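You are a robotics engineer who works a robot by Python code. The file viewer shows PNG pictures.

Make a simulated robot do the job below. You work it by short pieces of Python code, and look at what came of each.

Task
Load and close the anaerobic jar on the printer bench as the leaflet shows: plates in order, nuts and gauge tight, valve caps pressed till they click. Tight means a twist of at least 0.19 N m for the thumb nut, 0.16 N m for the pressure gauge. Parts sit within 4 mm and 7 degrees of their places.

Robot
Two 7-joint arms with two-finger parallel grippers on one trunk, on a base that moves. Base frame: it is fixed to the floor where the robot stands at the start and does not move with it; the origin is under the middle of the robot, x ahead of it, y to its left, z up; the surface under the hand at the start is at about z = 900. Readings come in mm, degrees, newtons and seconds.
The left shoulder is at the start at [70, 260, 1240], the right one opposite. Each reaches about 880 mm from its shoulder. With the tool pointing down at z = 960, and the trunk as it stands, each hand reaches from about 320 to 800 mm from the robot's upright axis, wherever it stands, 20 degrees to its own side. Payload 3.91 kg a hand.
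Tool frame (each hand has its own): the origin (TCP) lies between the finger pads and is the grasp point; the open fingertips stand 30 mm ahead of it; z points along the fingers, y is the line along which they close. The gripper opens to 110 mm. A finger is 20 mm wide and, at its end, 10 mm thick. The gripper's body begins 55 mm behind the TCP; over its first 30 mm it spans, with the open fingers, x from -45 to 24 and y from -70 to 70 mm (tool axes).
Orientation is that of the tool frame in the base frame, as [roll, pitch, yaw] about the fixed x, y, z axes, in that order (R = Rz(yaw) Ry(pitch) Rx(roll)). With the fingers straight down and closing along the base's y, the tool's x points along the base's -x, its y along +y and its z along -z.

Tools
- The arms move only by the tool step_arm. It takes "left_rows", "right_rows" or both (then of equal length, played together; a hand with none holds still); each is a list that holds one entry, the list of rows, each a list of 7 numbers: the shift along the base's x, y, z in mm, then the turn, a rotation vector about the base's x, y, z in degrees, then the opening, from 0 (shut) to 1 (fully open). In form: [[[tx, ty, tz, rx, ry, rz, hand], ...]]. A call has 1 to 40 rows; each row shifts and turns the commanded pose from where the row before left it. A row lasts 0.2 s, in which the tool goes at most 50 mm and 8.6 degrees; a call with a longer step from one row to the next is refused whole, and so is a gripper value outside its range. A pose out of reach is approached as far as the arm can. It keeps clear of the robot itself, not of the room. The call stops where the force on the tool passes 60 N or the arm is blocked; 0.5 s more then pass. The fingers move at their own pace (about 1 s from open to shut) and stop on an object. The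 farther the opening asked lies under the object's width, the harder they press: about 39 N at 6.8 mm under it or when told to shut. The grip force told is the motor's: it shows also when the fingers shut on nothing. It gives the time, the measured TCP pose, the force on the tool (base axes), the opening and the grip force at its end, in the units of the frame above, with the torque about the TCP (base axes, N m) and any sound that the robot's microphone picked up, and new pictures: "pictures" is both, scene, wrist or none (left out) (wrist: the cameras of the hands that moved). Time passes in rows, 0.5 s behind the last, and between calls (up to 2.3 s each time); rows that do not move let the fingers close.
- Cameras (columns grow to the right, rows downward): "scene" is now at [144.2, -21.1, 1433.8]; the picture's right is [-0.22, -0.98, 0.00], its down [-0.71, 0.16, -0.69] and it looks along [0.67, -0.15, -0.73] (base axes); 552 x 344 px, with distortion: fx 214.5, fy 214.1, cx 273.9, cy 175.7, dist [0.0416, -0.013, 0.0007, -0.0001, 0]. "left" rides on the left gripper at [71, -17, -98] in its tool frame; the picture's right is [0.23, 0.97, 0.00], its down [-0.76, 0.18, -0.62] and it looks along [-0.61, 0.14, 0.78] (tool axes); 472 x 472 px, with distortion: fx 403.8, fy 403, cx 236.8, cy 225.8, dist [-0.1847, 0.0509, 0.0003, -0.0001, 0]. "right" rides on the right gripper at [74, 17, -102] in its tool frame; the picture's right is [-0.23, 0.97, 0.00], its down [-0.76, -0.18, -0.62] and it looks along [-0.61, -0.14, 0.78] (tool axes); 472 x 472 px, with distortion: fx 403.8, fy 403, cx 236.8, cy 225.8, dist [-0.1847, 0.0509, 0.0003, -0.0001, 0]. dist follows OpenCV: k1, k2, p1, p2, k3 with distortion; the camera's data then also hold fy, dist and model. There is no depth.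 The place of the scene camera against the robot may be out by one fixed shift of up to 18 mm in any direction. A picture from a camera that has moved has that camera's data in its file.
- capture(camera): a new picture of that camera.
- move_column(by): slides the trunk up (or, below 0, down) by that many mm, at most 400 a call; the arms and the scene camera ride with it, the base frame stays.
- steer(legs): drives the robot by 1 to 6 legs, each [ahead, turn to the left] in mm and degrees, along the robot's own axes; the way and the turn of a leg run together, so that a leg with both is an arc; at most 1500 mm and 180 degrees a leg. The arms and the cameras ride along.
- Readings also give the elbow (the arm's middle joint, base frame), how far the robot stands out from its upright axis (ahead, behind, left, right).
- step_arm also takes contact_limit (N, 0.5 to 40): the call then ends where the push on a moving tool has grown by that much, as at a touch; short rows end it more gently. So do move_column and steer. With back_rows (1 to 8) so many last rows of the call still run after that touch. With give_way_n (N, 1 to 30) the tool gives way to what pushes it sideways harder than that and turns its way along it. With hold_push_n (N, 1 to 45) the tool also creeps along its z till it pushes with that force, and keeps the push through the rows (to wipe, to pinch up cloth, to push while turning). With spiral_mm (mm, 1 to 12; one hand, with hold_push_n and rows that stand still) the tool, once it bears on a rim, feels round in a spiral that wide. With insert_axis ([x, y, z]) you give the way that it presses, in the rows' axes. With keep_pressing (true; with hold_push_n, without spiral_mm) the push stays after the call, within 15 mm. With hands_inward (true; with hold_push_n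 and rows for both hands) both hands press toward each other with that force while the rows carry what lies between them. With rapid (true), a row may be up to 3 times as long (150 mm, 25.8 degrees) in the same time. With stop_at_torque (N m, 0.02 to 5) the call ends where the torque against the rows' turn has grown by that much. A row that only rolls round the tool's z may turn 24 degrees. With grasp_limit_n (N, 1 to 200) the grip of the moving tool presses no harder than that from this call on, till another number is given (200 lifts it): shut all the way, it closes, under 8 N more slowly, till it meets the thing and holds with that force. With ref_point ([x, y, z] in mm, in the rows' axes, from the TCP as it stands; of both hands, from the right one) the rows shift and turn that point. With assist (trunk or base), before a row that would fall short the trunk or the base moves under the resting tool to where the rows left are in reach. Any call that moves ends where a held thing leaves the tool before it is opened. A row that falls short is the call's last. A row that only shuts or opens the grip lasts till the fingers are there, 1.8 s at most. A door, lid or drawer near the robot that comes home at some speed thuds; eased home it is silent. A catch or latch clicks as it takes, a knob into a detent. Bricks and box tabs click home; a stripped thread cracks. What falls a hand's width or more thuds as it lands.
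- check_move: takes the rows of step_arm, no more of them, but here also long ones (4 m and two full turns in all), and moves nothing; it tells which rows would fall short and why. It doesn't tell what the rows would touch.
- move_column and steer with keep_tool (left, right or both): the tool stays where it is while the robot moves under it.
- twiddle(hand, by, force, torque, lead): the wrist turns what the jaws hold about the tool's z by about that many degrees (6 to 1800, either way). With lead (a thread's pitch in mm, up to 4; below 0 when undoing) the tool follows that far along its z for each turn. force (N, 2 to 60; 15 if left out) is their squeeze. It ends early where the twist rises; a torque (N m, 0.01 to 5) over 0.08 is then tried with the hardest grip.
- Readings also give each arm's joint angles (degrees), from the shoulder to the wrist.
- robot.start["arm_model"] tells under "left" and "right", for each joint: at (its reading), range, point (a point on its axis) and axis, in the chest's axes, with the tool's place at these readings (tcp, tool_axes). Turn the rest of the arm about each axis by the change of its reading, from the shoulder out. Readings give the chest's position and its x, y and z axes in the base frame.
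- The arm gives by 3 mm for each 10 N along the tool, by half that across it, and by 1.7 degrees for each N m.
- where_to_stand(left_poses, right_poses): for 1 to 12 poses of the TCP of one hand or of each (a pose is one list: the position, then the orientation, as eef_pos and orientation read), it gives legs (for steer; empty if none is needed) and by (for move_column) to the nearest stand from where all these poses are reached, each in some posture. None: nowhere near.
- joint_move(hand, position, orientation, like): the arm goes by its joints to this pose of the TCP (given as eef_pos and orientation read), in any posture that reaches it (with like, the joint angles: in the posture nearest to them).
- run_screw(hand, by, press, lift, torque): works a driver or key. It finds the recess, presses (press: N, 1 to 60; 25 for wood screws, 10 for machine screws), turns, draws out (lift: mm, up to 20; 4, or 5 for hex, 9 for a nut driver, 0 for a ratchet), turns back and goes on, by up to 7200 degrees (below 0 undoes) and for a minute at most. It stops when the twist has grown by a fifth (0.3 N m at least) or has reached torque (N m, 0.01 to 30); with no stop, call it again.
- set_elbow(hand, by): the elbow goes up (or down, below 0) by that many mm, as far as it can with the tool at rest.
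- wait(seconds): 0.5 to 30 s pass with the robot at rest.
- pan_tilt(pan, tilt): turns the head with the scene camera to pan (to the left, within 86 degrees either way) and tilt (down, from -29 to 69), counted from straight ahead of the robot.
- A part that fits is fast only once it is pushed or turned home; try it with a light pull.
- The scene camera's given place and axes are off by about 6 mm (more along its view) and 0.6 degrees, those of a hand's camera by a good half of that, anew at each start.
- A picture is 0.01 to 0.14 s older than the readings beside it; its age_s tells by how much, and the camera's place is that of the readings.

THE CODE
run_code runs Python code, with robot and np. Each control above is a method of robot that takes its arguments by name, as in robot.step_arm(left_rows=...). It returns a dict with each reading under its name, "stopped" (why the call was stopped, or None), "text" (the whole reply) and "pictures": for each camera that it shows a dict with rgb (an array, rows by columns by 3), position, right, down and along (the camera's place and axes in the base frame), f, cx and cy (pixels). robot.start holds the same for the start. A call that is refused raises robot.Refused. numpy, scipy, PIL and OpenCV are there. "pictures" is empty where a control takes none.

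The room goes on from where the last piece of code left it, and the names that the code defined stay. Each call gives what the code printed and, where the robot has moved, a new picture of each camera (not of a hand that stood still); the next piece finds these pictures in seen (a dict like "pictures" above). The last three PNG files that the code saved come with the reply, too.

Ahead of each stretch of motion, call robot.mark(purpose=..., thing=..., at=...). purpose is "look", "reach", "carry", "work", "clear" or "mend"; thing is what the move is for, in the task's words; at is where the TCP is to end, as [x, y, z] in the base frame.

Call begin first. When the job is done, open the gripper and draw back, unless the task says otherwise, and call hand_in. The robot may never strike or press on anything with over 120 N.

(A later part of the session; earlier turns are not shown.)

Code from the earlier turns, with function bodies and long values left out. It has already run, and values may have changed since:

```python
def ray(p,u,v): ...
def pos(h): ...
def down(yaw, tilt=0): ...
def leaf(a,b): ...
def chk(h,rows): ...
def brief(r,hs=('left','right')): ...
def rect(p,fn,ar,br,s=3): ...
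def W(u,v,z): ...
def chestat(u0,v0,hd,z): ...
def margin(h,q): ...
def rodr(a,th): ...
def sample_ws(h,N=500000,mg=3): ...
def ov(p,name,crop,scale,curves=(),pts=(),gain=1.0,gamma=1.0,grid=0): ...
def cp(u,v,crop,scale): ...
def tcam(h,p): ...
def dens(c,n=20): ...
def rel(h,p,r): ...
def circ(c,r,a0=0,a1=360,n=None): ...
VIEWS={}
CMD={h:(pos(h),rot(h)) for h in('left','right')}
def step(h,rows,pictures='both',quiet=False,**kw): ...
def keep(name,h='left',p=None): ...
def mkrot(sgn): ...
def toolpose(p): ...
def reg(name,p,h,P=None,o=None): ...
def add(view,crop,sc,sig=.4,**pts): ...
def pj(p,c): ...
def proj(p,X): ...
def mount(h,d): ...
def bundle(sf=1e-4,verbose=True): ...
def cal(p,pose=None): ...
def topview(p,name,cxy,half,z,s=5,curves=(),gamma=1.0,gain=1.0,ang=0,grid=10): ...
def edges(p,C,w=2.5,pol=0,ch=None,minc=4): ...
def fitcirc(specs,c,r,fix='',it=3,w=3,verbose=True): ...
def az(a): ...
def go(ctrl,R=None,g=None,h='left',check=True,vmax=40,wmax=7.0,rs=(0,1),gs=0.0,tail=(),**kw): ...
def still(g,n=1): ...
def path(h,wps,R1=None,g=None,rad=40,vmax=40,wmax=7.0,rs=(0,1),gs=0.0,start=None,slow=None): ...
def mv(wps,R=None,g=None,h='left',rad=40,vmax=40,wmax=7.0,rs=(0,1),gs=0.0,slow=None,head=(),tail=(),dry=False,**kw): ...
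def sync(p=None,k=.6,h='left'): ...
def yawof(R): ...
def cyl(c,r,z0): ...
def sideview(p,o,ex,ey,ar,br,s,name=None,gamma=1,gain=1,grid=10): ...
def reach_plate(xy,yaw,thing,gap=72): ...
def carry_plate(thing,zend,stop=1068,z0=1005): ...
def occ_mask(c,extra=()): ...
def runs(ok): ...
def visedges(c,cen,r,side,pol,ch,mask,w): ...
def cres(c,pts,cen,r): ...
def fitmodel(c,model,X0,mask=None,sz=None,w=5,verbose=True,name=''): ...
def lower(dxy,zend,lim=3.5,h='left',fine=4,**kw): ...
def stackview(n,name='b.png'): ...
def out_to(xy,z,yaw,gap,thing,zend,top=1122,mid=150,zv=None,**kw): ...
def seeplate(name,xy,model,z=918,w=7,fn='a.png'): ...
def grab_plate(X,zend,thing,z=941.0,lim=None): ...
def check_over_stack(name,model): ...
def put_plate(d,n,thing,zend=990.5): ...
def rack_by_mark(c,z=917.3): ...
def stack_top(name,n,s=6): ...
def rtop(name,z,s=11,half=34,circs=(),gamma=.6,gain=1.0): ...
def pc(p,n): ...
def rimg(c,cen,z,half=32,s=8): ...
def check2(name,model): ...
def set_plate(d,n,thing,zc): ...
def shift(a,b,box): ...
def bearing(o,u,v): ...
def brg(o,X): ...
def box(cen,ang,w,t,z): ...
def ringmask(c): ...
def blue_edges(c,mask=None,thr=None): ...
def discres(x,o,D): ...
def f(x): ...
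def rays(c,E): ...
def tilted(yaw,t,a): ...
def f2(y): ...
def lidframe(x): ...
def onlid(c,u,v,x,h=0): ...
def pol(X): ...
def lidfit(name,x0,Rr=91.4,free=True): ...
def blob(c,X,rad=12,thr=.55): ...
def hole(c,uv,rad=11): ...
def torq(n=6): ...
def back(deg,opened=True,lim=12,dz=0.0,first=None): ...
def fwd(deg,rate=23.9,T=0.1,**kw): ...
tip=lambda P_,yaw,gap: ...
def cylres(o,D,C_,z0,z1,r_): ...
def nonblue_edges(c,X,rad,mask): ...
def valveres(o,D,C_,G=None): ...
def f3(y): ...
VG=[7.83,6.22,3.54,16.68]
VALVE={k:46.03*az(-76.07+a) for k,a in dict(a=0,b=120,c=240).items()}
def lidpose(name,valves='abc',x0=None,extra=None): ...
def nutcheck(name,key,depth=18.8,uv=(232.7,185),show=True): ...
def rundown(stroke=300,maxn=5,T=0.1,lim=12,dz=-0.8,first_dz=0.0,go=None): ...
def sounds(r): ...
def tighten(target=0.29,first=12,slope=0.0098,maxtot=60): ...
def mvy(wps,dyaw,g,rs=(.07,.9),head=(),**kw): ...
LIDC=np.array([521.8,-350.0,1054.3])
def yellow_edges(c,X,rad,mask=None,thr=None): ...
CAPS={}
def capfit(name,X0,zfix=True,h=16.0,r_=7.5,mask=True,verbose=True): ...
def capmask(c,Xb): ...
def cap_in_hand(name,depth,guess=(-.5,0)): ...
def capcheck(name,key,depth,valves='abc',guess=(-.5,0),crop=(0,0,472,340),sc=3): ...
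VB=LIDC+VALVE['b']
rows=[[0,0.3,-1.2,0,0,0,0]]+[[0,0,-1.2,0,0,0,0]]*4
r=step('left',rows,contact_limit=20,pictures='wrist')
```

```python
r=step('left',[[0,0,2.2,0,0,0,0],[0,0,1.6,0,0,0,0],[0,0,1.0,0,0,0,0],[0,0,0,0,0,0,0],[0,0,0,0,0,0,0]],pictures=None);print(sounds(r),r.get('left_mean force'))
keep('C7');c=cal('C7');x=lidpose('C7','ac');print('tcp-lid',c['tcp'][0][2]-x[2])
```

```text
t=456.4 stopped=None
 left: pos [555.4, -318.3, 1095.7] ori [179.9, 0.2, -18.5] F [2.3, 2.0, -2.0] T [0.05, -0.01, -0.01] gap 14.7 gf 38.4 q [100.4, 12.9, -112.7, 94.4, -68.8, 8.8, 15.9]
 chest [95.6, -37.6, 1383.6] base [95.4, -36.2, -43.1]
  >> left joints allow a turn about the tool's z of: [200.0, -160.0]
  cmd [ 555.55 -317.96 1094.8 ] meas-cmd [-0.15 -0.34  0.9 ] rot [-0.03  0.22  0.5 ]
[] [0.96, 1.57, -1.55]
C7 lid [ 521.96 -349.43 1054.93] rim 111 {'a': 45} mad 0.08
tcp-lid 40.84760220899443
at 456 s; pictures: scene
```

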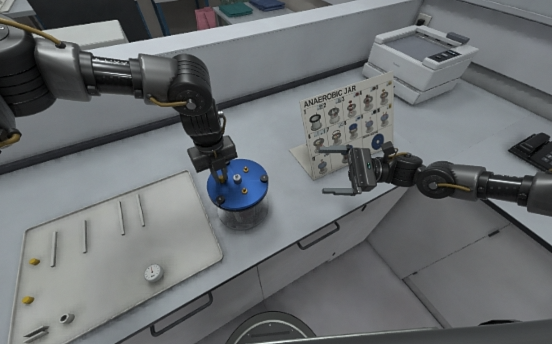

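```python
CR=np.array([*CAPS['r'][:2],904.2])
robot.mark(purpose='reach',thing='valve cap',at=[float(CR[0]),float(CR[1]),938.])
p0=CMD['left'][0];y0=yawof(CMD['left'][1]);print(p0,y0)
wp=[[p0[0],p0[1],1120],[650,-140,1105],[CR[0]-1,CR[1]-.5,1003],[CR[0]-1,CR[1]-.5,965]]
r=mvy(wp,251-y0,27/110,rs=(.06,.93),head=[[0,0,0,0,0,0,27/110]]*2,rad=[12,70,32],slow=(15,20,14),pictures='wrist')
keep('C8');c=cal('C8');X=capfit('C8',CR);print(c['tcp'][0], capfit('C8',CR,zfix=False))
ov(c,'a.png',(120,40,360,240),4,gamma=.8,curves=[circ(X,7.5),circ(X+[0,0,16],7.5)]+tip(X+[0,0,8.5],251,27))
```

```text
[ 555.55 -317.96 1094.8 ] 161.0
t=461.3 stopped=None
 left: pos [833.0, 183.2, 967.3] ori [179.7, 0.1, 71.1] F [-0.5, 0.6, -0.1] T [0.0, 0.01, 0.01] gap 26.5 gf 0.0 q [86.6, 74.6, -123.2, 75.5, -54.0, 7.6, 28.0]
 chest [95.9, -37.4, 1387.4] base [95.4, -36.2, -43.1]
  >> left joints allow a turn about the tool's z of: [200.0, -150.0]
  cmd [831.79 183.15 965.  ] meas-cmd [1.21 0.05 2.3 ] rot [-0.19 -0.25  0.1 ]
C8 cap base [832.42 184.1  904.2 ] n 59 mad 0.06
C8 cap base [832.46 184.42 904.84] n 59 mad 0.06
[833.67 182.36 967.03] [832.46 184.42 904.84]
at 461 s; pictures: scene, left, a.png
```

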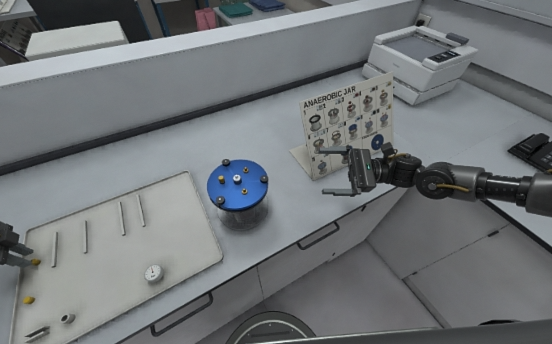

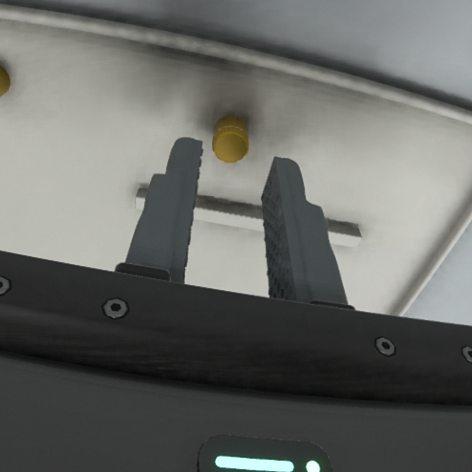

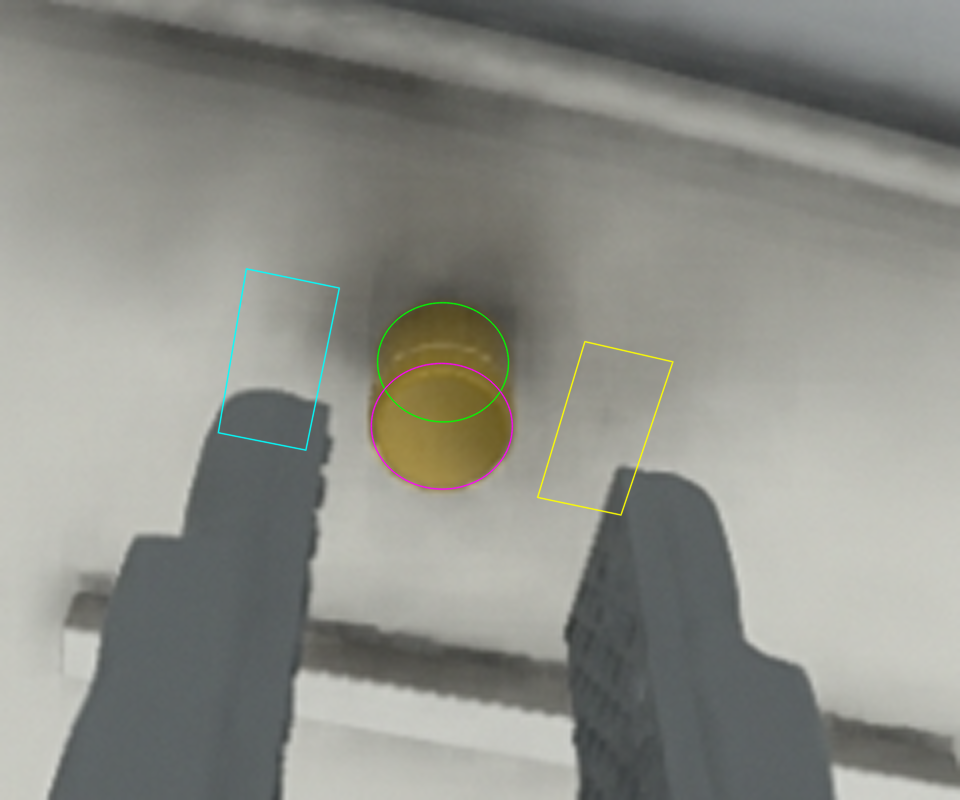

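```python
def pick_cap(X,c,name):
    dv=X-c['tcp'][0];g_=27/110;D_=c['tcp'][0][2]-938.0
    rows=[[float(dv[0]*.85),float(dv[1]*.85),-4,0,0,0,g_],[0,0,-(D_-8.8)/2,0,0,0,g_],[0,0,-(D_-8.8)/2,0,0,0,g_],[0,0,-4.8,0,0,0,g_]]
    r=step('left',[[float(v) for v in q_] for q_ in rows],pictures='wrist')
    keep(name);c=cal(name);X2=capfit(name,X);t=c['tcp'][1].inv().apply(X2-c['tcp'][0]);print('in tool',t);return t,X2-c['tcp'][0]
def carry_cap(key,yaw,t,via):
    V_=LIDC+VALVE[key];robot.mark(purpose='carry',thing='valve cap',at=[float(V_[0]),float(V_[1]),1095.])
    p0=CMD['left'][0];T=V_[:2]+t[0]*az(yaw)[:2]+[-.4,0];zh=LIDC[2]+VG[3]+t[2]+5
    wp=[[p0[0],p0[1],1000],[*via,1124],[*T,1124],[*T,zh]]
    return mv(wp,down(yaw),g=0.0,head=[[0,0,0,0,0,0,0]]*3,rad=[45,60,12],slow=(12,24,10),grasp_limit_n=200,pictures='wrist')
LIDC=np.array([522.1,-350.0,1054.6])
t,_=pick_cap(X,c,'C9')
if np.hypot(*t[:2])<2.0:
    r=carry_cap('c',251,t,(590,-165));DEP=t[2]
    e,x=capcheck('C10','c',DEP,valves='ac',guess=(t[0],-.3))
    keep('RC10','right');ov(VIEWS['RC10'],'b.png',(165,50,255,140),10,gamma=.7,grid=10)
```

```text
t=462.6 stopped=None
 left: pos [830.6, 184.5, 936.9] ori [179.7, 0.2, 71.1] F [-0.2, -1.0, -0.6] T [0.01, 0.0, 0.01] gap 26.5 gf 0.0 q [81.1, 72.6, -123.3, 73.1, -48.7, 8.5, 28.9]
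 chest [96.0, -37.2, 1387.4] base [95.4, -36.2, -43.1]
  >> left joints allow a turn about the tool's z of: [200.0, -150.0]
  cmd [830.73 184.63 935.97] meas-cmd [-0.13 -0.13  0.93] rot [-0.29 -0.22  0.1 ]
C9 cap base [831.66 184.92 904.2 ] n 60 mad 0.08
in tool [ 1.11  0.22 32.55]
t=468.7 stopped=None
 left: pos [478.5, -336.9, 1110.7] ori [179.7, 0.1, 71.1] F [-0.2, 0.1, 0.8] T [0.02, 0.0, 0.0] gap 14.6 gf 38.8 q [103.6, 4.4, -111.9, 99.5, -67.4, 9.8, 118.8]
 chest [94.6, -38.0, 1382.3] base [95.4, -36.2, -43.1]
  >> left joints allow a turn about the tool's z of: [300.0, -50.0]
  cmd [ 477.11 -338.31 1108.83] meas-cmd [1.39 1.41 1.87] rot [-0.19 -0.25  0.1 ]
C10 cap in tool [ 1.49 -0.69 32.54] n 33 mad 0.09
C10 lid [ 521.67 -348.72 1054.71] rim 149 {'a': 45} mad 0.04
cap base - valve tip [ 0.47 -0.76  6.81] tcp-lid z 56.04353629149705
at 469 s; pictures: scene, left, a.png, b.png
```

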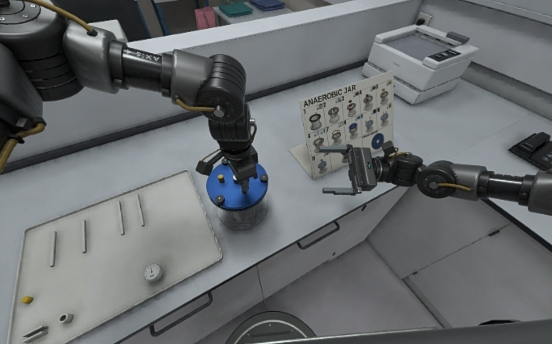

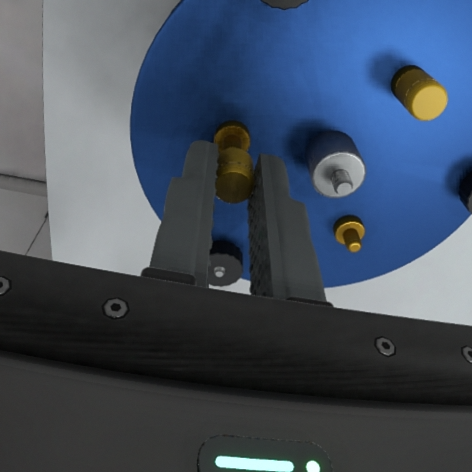

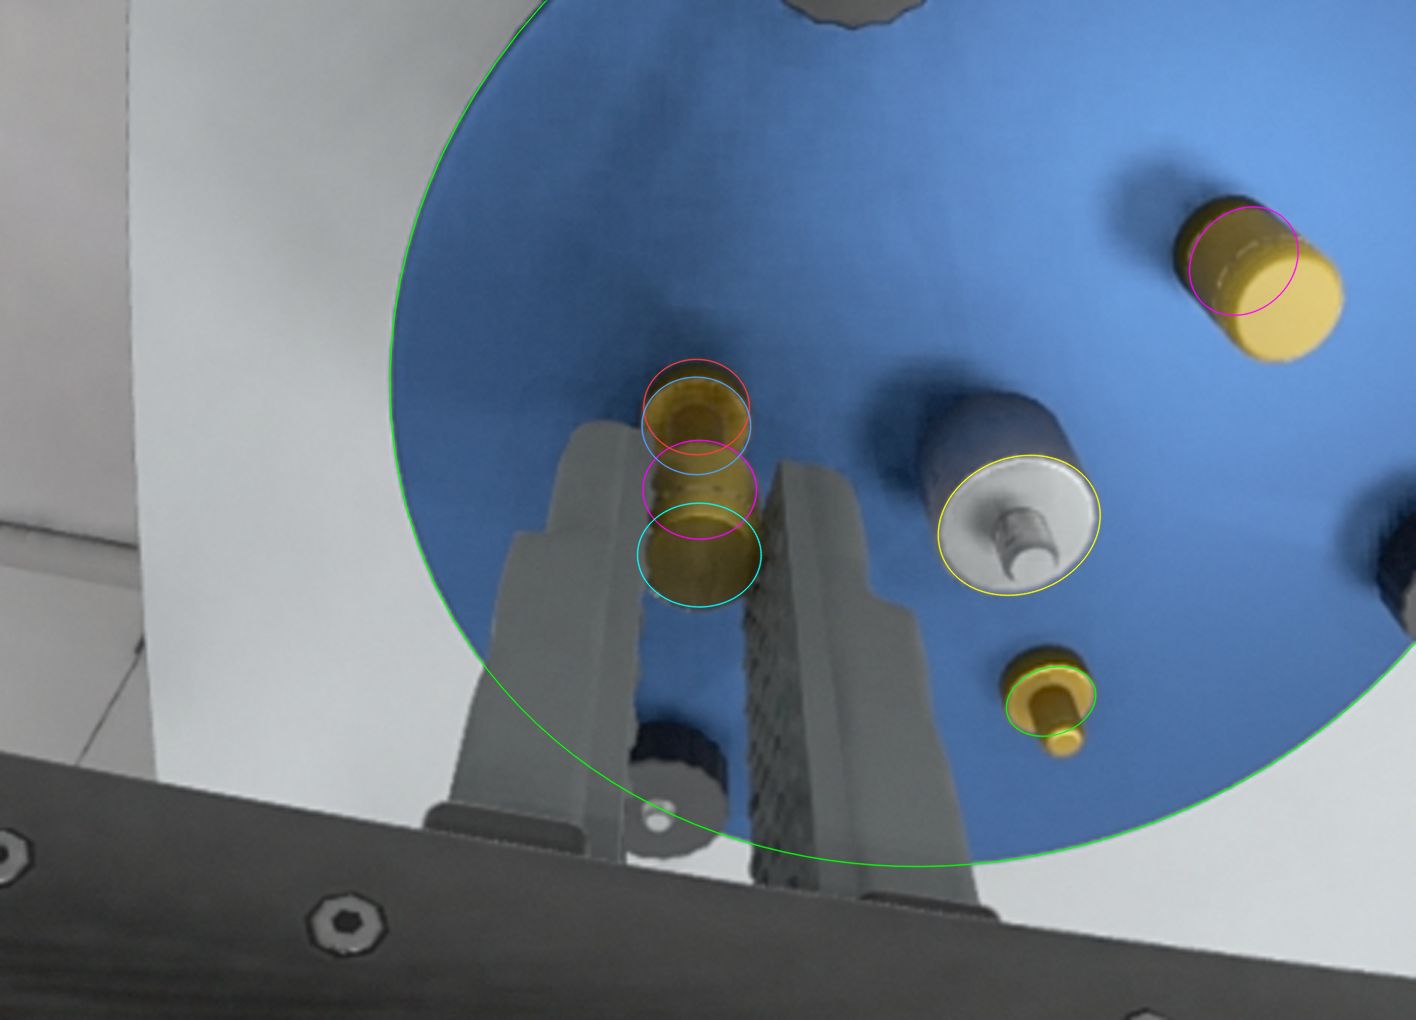

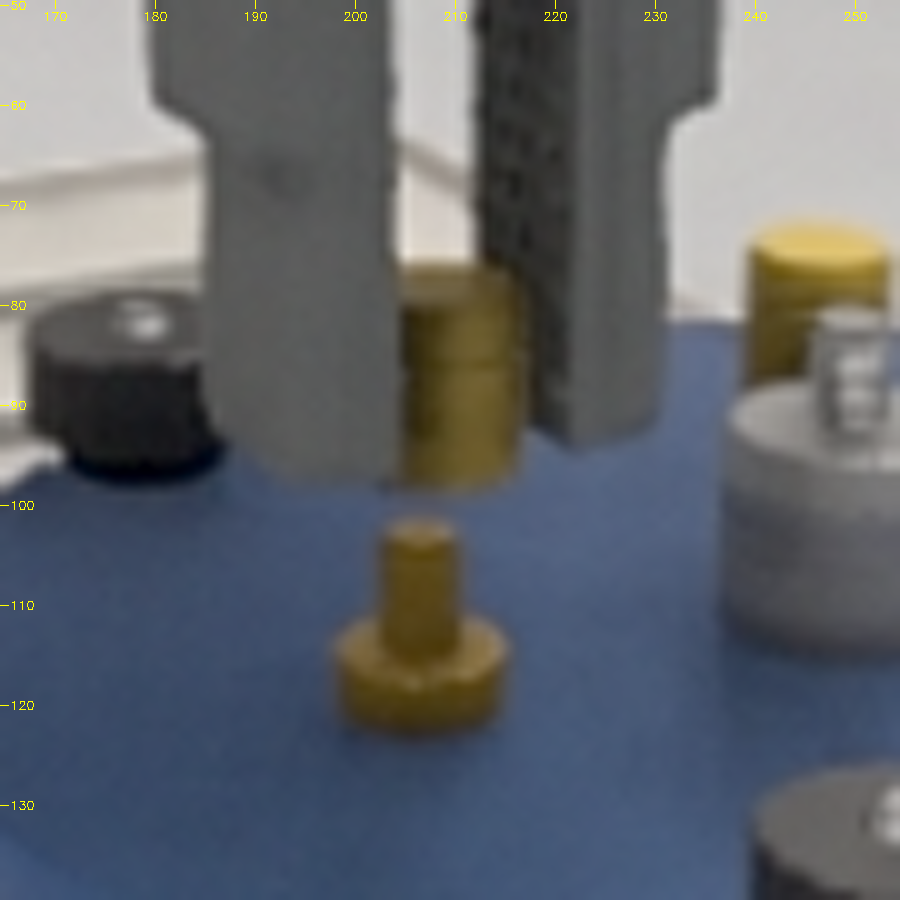

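```python
rows=[[-0.5,0.65,-2.0,0,0,0,0],[0,0,-2.5,0,0,0,0]]+[[0,0,-1.5,0,0,0,0]]*3+[[0,0,-2.5,0,0,0,0]]*2+[[0,0,-1.5,0,0,0,0]]*3
r=step('left',rows,contact_limit=3.5,pictures='wrist');print(sounds(r))
e,x=capcheck('C11','c',DEP,valves='a',guess=(1.4,-.5),crop=(170,90,300,230),sc=6)
keep('RC11','right');ov(VIEWS['RC11'],'b.png',(165,50,255,140),10,gamma=.7,grid=10)
```

```text
t=471.2 stopped=stopped in row 10 (left hand): the force on the tool changed by as much as was asked; the commanded pose now lies on the row's line, as far along as the tool got
 left: pos [477.9, -338.0, 1094.8] ori [179.7, 0.1, 71.1] F [0.1, 1.7, -0.2] T [0.04, -0.01, 0.04] gap 14.6 gf 39.4 q [101.8, 4.1, -112.6, 99.0, -66.9, 8.1, 118.6]
 chest [94.8, -38.0, 1382.3] base [95.4, -36.2, -43.1]
  >> left joints allow a turn about the tool's z of: [300.0, -50.0]
  >> stopped in row 10 (left hand): the force on the tool changed by as much as was asked; the commanded pose now lies on the row's line, as far along as the tool got
  cmd [ 476.61 -337.66 1090.33] meas-cmd [ 1.29 -0.34  4.47] rot [-0.19 -0.25  0.1 ]
["stopped in row 10 (left hand): the force on the tool changed by as much as was asked; the commanded pose now lies on the row's line, as far along as the tool got"]
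C11 cap in tool [ 1.46 -0.65 32.55] n 30 mad 0.06
C11 lid [ 522.72 -349.75 1055.57] rim 138 {'a': 45} mad 0.05
cap base - valve tip [-0.24  0.19 -9.08] tcp-lid z 40.149580385264244
at 471 s; pictures: scene, left, a.png, b.png
```

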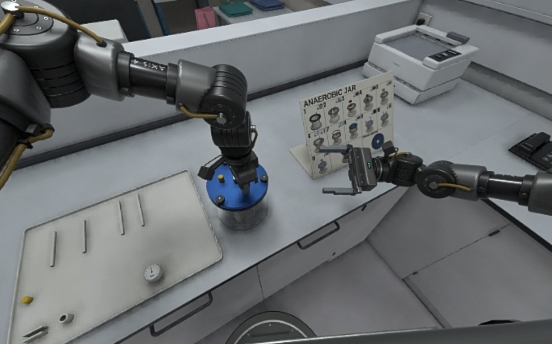

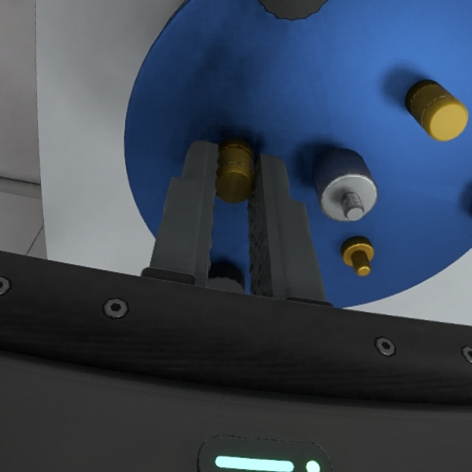

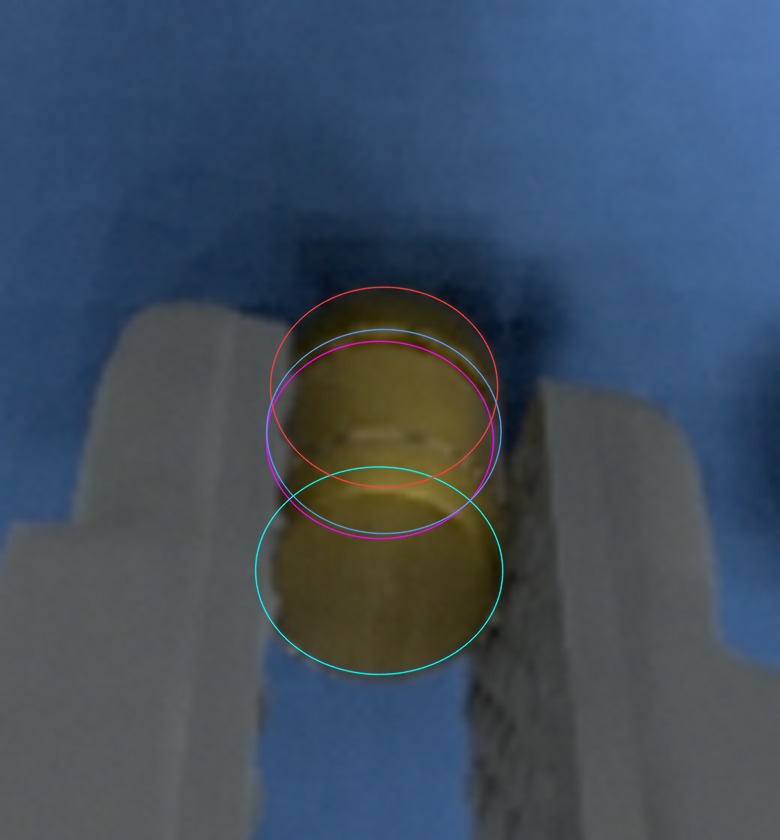

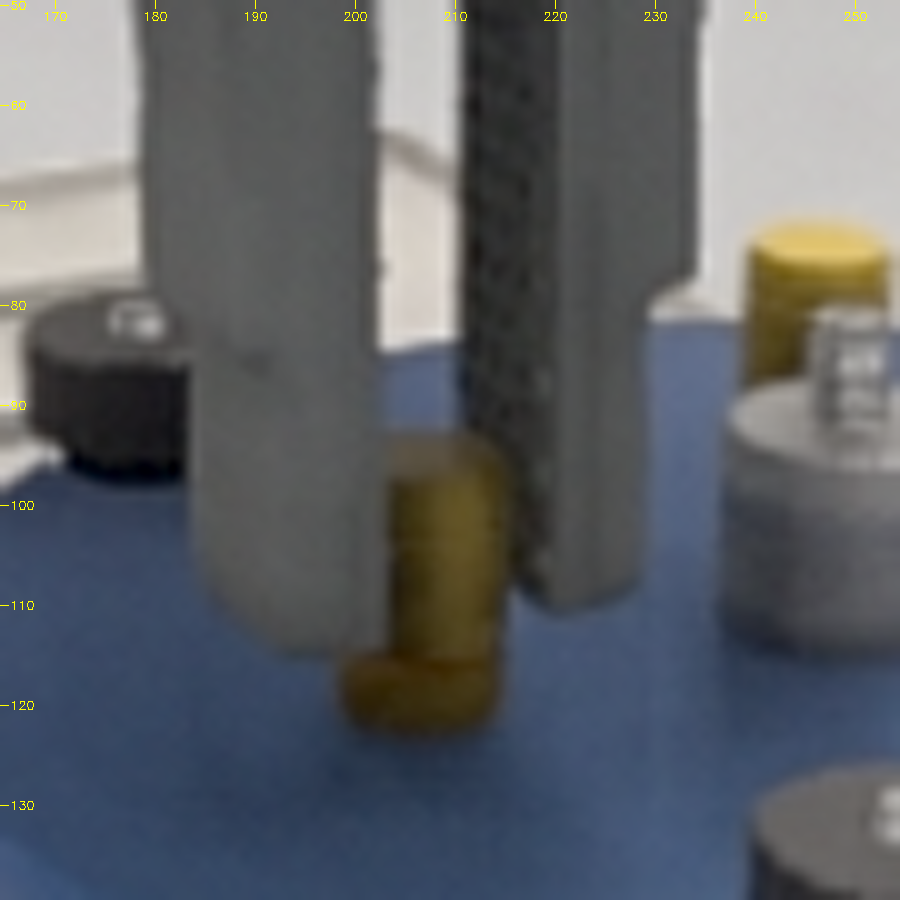

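```python
def press_cap(key,name):
    V_=LIDC+VALVE[key];CMD['left']=(np.array([*CMD['left'][0][:2],pos('left')[2]-1.4]),CMD['left'][1])
    robot.mark(purpose='work',thing='valve cap',at=[float(V_[0]),float(V_[1]),float(pos('left')[2]-1.5)])
    r=step('left',[[0,0,-1.2,0,0,0,0]]*5,contact_limit=20,pictures=None);print(sounds(r))
    keep(name);x=lidpose(name,'a' if key!='a' else '');print('tcp-lid',cal(name)['tcp'][0][2]-x[2])
    if 'snap' not in r['text'] and 'click' not in r['text']: return False
    up=float(np.clip((r['left_wrist_force'][2]+2)*.43,2,6.5))
    r=step('left',[[0,0,up*.45,0,0,0,0],[0,0,up*.35,0,0,0,0],[0,0,up*.2,0,0,0,0],[0,0,0,0,0,0,0],[0,0,0,0,0,0,0]],pictures=None);print(sounds(r),r.get('left_mean force'))
    keep(name+'p');x=lidpose(name+'p','a' if key!='a' else '');print('tcp-lid',cal(name+'p')['tcp'][0][2]-x[2]);return True
print(press_cap('c','C12'))
keep('RC12','right');ov(VIEWS['RC12'],'b.png',(165,50,255,140),10,gamma=.7,grid=10)
```

```text
t=472.4 stopped=None
 left: pos [477.2, -337.6, 1094.6] ori [179.6, 0.1, 71.1] F [0.8, 2.6, 9.9] T [0.04, -0.01, 0.01] gap 14.6 gf 39.2 q [101.5, 4.1, -112.7, 98.9, -66.9, 7.8, 118.5]
 chest [95.3, -36.2, 1382.4] base [95.4, -36.2, -43.1]
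  >> left joints allow a turn about the tool's z of: [300.0, -50.0]
  >> heard: snap
  cmd [ 476.61 -337.66 1087.4 ] meas-cmd [0.59 0.06 7.2 ] rot [-0.22 -0.35  0.1 ]
['heard: snap']
C12 lid [ 522.24 -348.61 1054.59] rim 136 {'a': 45} mad 0.04
tcp-lid 39.718320433583585
t=473.5 stopped=None
 left: pos [477.2, -337.6, 1094.7] ori [179.6, 0.0, 71.1] F [1.6, 2.4, 0.4] T [0.01, -0.04, 0.0] gap 14.6 gf 38.8 q [101.6, 4.1, -112.6, 98.9, -67.0, 7.9, 118.6]
 chest [95.5, -37.3, 1383.7] base [95.4, -36.2, -43.1]
  >> left joints allow a turn about the tool's z of: [300.0, -50.0]
  cmd [ 476.61 -337.66 1092.52] meas-cmd [0.59 0.06 2.18] rot [-0.13 -0.38  0.1 ]
[] [1.43, 1.91, 0.57]
C12p lid [ 522.09 -348.93 1055.25] rim 136 {'a': 45} mad 0.05
tcp-lid 39.09999319116059
True
at 474 s; pictures: scene, b.png
```

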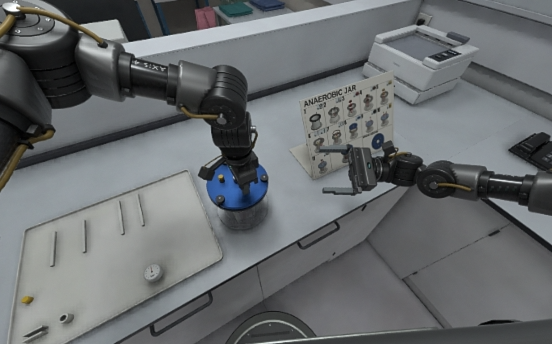

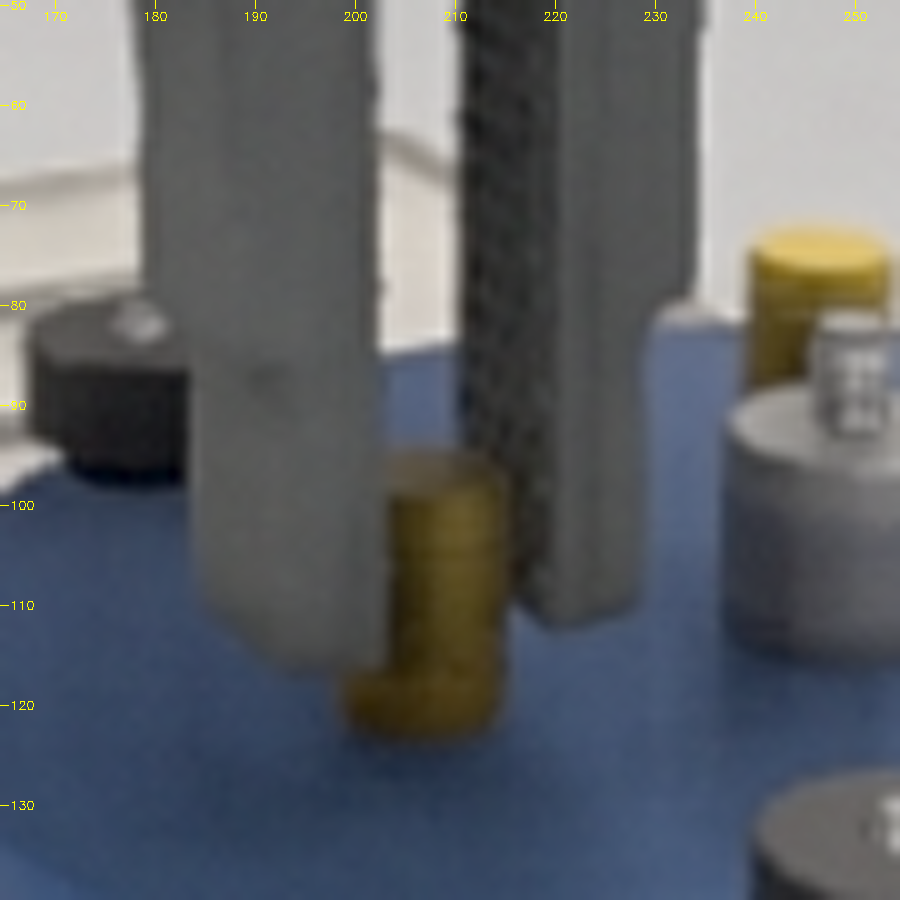

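```python
r=step('left',[[0,0,1.1,0,0,0,0],[0,0,0,0,0,0,0],[0,0,0,0,0,0,0]],pictures=None);print(sounds(r),r.get('left_mean force'))
keep('C13');x=lidpose('C13','a');dz=cal('C13')['tcp'][0][2]-x[2];print('tcp-lid',dz)
if r['left_mean force'][2]<-0.8 and dz<40:
    CM=np.array([*CAPS['m'][:2],904.2])
    robot.mark(purpose='reach',thing='valve cap',at=[float(CM[0]),float(CM[1]),938.])
    p0=CMD['left'][0]
    wp=[[p0[0],p0[1],1122],[565,-140,1112],[CM[0]-1,CM[1]-.5,1003],[CM[0]-1,CM[1]-.5,964]]
    r=mv(wp,down(251),g=27/110,head=[[0,0,0,0,0,0,27/110]]*2,rad=[12,70,32],slow=(15,20,14),pictures='wrist')
    keep('C14');c=cal('C14');X=capfit('C14',CM);print(c['tcp'][0], capfit('C14',CM,zfix=False))
    ov(c,'a.png',(120,40,360,240),4,gamma=.8,curves=[circ(X,7.5),circ(X+[0,0,16],7.5)]+tip(X+[0,0,8.5],251,27))
    keep('RC14','right');ov(VIEWS['RC14'],'b.png',(130,20,370,200),5,gamma=.7,grid=10)
```

```text
t=474.2 stopped=None
 left: pos [477.2, -337.7, 1094.7] ori [179.7, 0.0, 71.1] F [1.1, 1.9, -2.7] T [0.05, -0.02, 0.01] gap 14.6 gf 38.8 q [101.6, 4.1, -112.6, 99.0, -67.0, 7.9, 118.6]
 chest [95.7, -37.5, 1383.7] base [95.4, -36.2, -43.1]
  >> left joints allow a turn about the tool's z of: [300.0, -50.0]
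  cmd [ 476.61 -337.66 1093.62] meas-cmd [ 0.59 -0.04  1.08] rot [-0.1  -0.28  0.1 ]
[] [1.38, 2.11, -2.48]
C13 lid [ 522.03 -348.98 1055.17] rim 137 {'a': 45} mad 0.05
tcp-lid 39.16401648021656
t=479.5 stopped=None
 left: pos [729.4, 223.6, 965.9] ori [179.7, 0.0, 71.1] F [0.3, -0.5, 0.3] T [0.0, 0.02, 0.0] gap 26.7 gf 0.0 q [96.1, 90.9, -130.1, 100.4, -56.3, -6.0, 32.1]
 chest [95.4, -37.5, 1383.5] base [95.4, -36.2, -43.1]
  >> left joints allow a turn about the tool's z of: [200.0, -140.0]
  cmd [728.56 222.97 964.  ] meas-cmd [0.84 0.63 1.9 ] rot [-0.1  -0.28  0.1 ]
C14 cap base [729.45 224.4  904.2 ] n 60 mad 0.06
C14 cap base [729.41 224.05 903.47] n 60 mad 0.06
[729.38 222.65 966.9 ] [729.41 224.05 903.47]
at 480 s; pictures: scene, left, a.png, b.png
```

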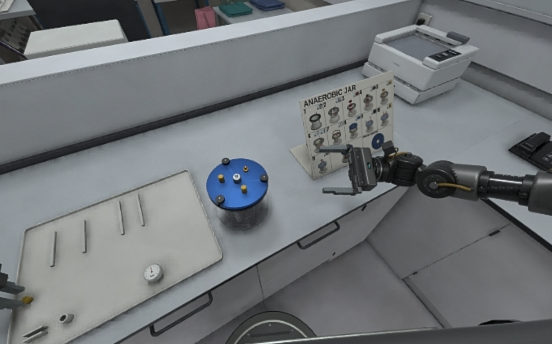

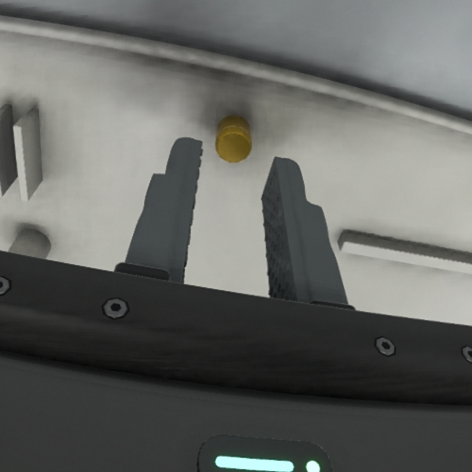

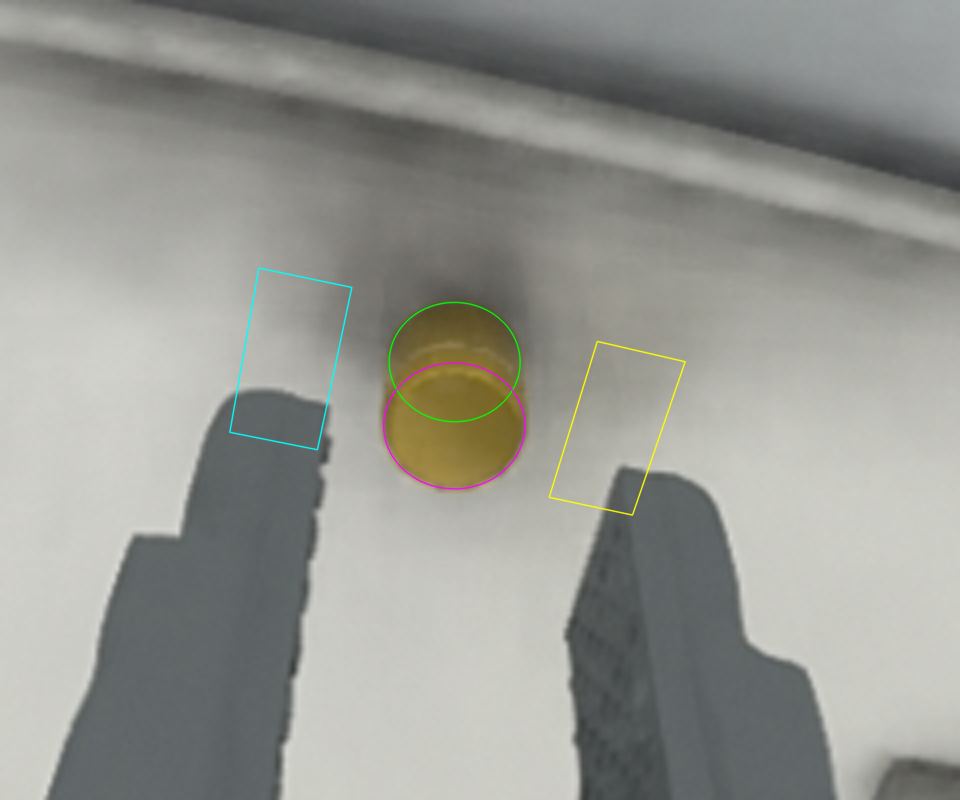

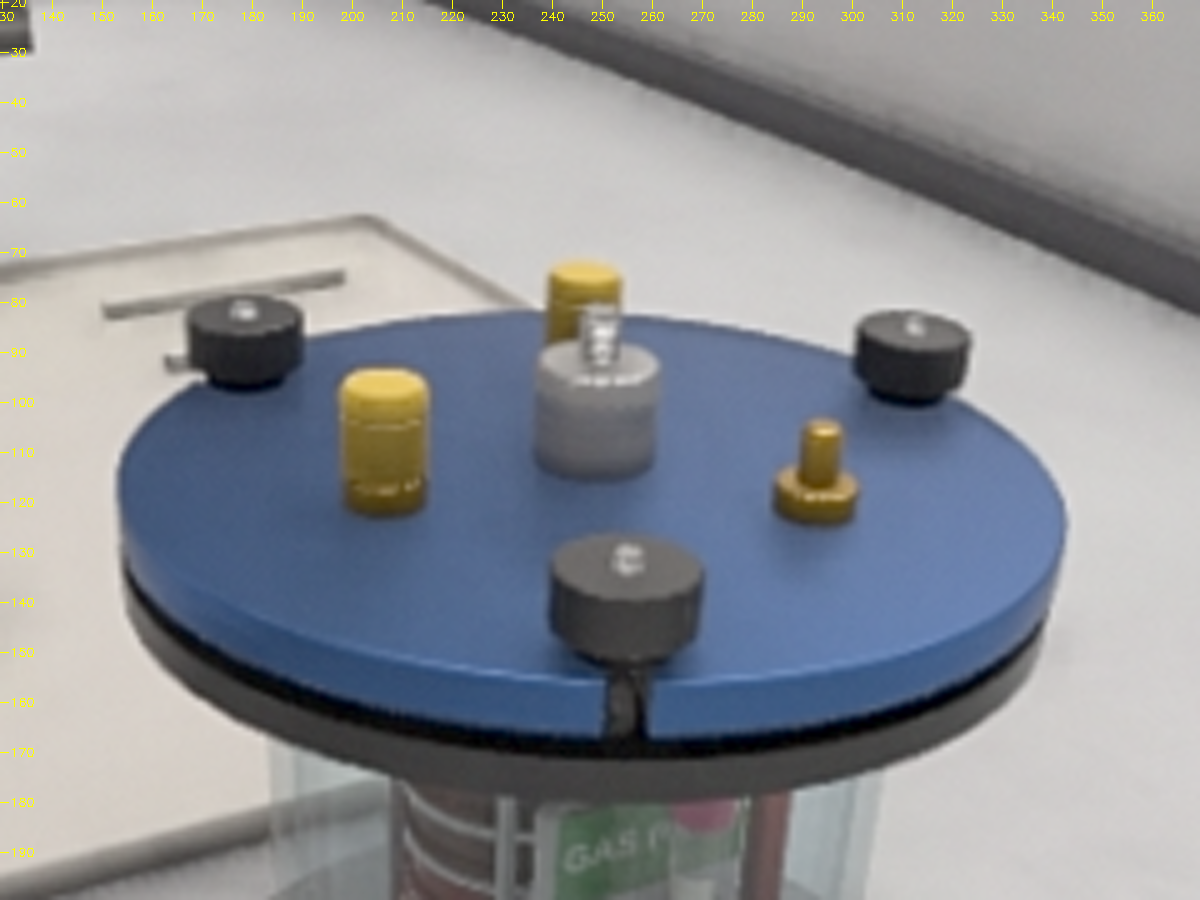

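```python
def carry_cap(key,yaw,t,via,top=1128):
    V_=LIDC+VALVE[key];robot.mark(purpose='carry',thing='valve cap',at=[float(V_[0]),float(V_[1]),1095.])
    p0=CMD['left'][0];T=V_[:2]+t[0]*az(yaw)[:2]+[-.6,-.3];zh=LIDC[2]+VG[3]+t[2]+4.5
    wp=[[p0[0],p0[1],1000],[*via,top],[*T,top],[*T,zh]]
    return mv(wp,down(yaw),g=0.0,head=[[0,0,0,0,0,0,0]]*3,rad=[45,60,14],slow=(12,24,10),grasp_limit_n=200,pictures='wrist')
t,_=pick_cap(X,c,'C15')
if np.hypot(*t[:2])<2.0:
    r=carry_cap('a',251,t,(600,-175));DEP=t[2]
    e,x=capcheck('C16','a',DEP,valves='a',guess=(t[0],-.3))
    keep('RC16','right');ov(VIEWS['RC16'],'b.png',(250,50,340,140),10,gamma=.7,grid=10)
```

```text
t=480.8 stopped=None
 left: pos [727.7, 223.1, 938.4] ori [179.8, -0.1, 71.2] F [0.2, 0.9, 0.0] T [0.04, 0.02, 0.0] gap 26.7 gf 0.0 q [91.1, 87.5, -133.2, 97.8, -48.0, -5.3, 32.6]
 chest [95.4, -37.4, 1383.5] base [95.4, -36.2, -43.1]
  >> left joints allow a turn about the tool's z of: [200.0, -140.0]
  cmd [728.62 224.46 935.1 ] meas-cmd [-0.92 -1.36  3.3 ] rot [ 0.03 -0.22  0.2 ]
C15 cap base [728.85 223.61 904.2 ] n 60 mad 0.1
in tool [ 1.05  0.45 33.75]
t=486.9 stopped=None
 left: pos [533.7, -396.8, 1114.0] ori [179.8, 0.3, 71.2] F [-0.4, 0.2, -0.2] T [0.0, 0.0, -0.01] gap 14.9 gf 38.8 q [101.9, 0.2, -114.0, 77.0, -69.0, 16.7, 101.9]
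 chest [95.0, -38.4, 1380.8] base [95.4, -36.2, -43.1]
  >> left joints allow a turn about the tool's z of: [290.0, -70.0]
  cmd [ 532.24 -395.97 1109.53] meas-cmd [ 1.46 -0.83  4.47] rot [-0.35 -0.09  0.2 ]
C16 cap in tool [ 1.06 -0.51 33.75] n 35 mad 0.06
C16 lid [ 521.76 -349.64 1055.34] rim 133 {'a': 26} mad 0.04
cap base - valve tip [ 0.35 -2.32  8.01] tcp-lid z 58.442185633637564
at 487 s; pictures: scene, left, a.png, b.png
```

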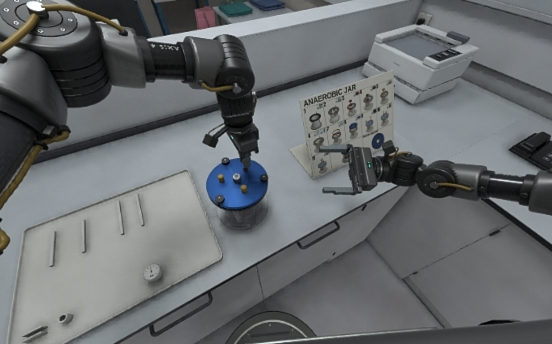

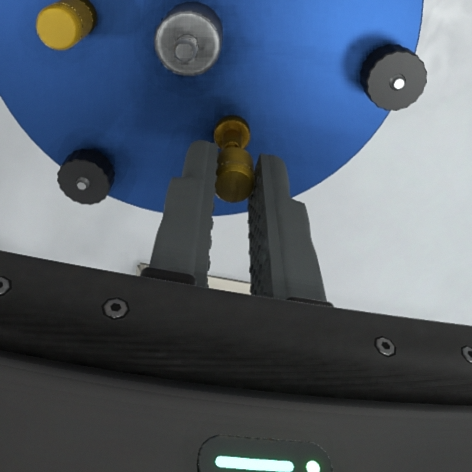

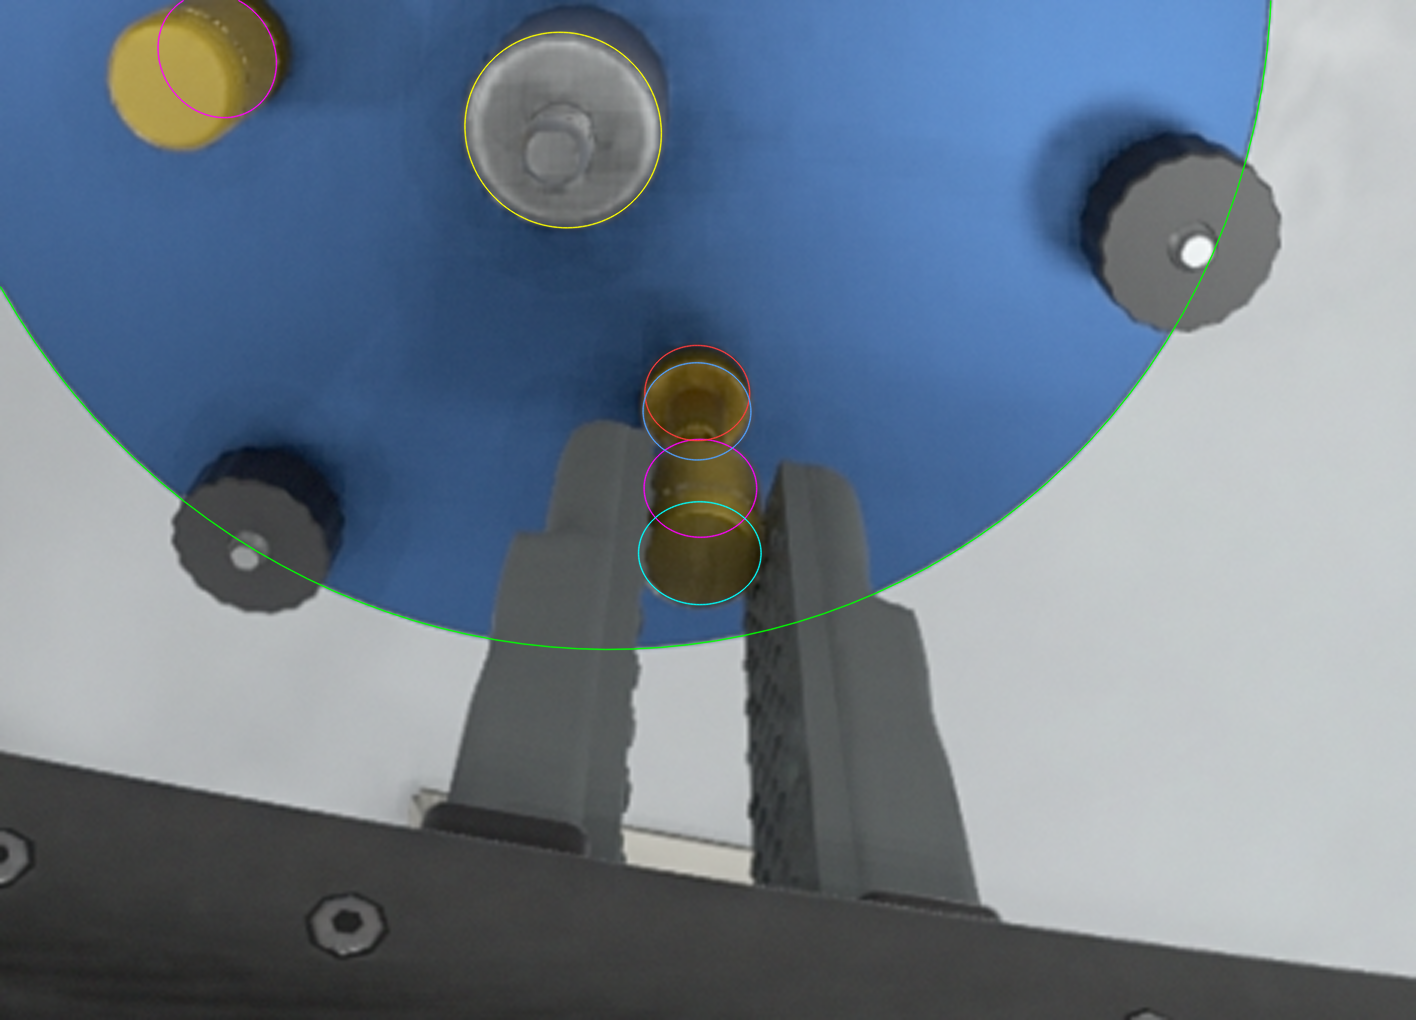

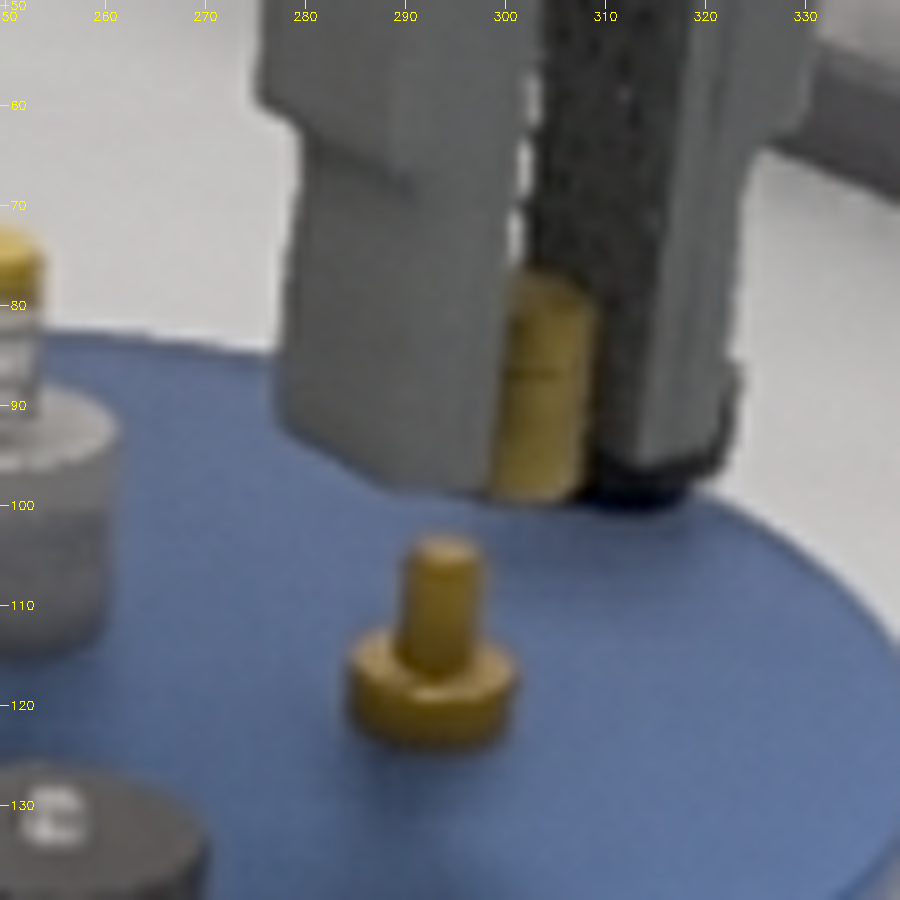

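```python
c=cal('C16');Xc=cap_in_hand('C16',DEP,(1,-.4));xl=lidpose('C16','a',extra=capmask(c,Xc));Va=xl+VALVE['a']
cr=dict(VIEWS['RC16'])
def align(cr,X,uv):
    o,d_=ray(cr,*uv);t_=(X-o)@d_;cr=dict(cr);cr['position']=X-d_*t_;return cr
cr=align(cr,Va+[0,0,16.7],(294.0,104.2))
P_,R_=c['tcp'];fing=[P_+R_.apply([[a,s_*(7.45+b),30] for a,b in((-10,0),(10,0),(10,10),(-10,10),(-10,0))]) for s_ in(-1,1)]
ov(cr,'b.png',(265,60,335,130),14,gamma=.7,grid=10,curves=[circ(Xc,7.5),circ(Xc+[0,0,16],7.5),circ(Va,7.8),circ(Va+[0,0,6.2],7.8)]+fing)
ov(c,'a.png',(195,105,275,210),10,gamma=.6,curves=[circ(Xc,7.5),circ(Xc+[0,0,16],7.5),circ(Va,7.8),circ(Va+[0,0,6.2],7.8),circ(Va+[0,0,16.7],3.5)])
```

```text
C16 cap in tool [ 1.06 -0.51 33.75] n 35 mad 0.06
C16 lid [ 521.76 -349.64 1055.34] rim 133 {'a': 26} mad 0.04
at 487 s; pictures: b.png, a.png
```

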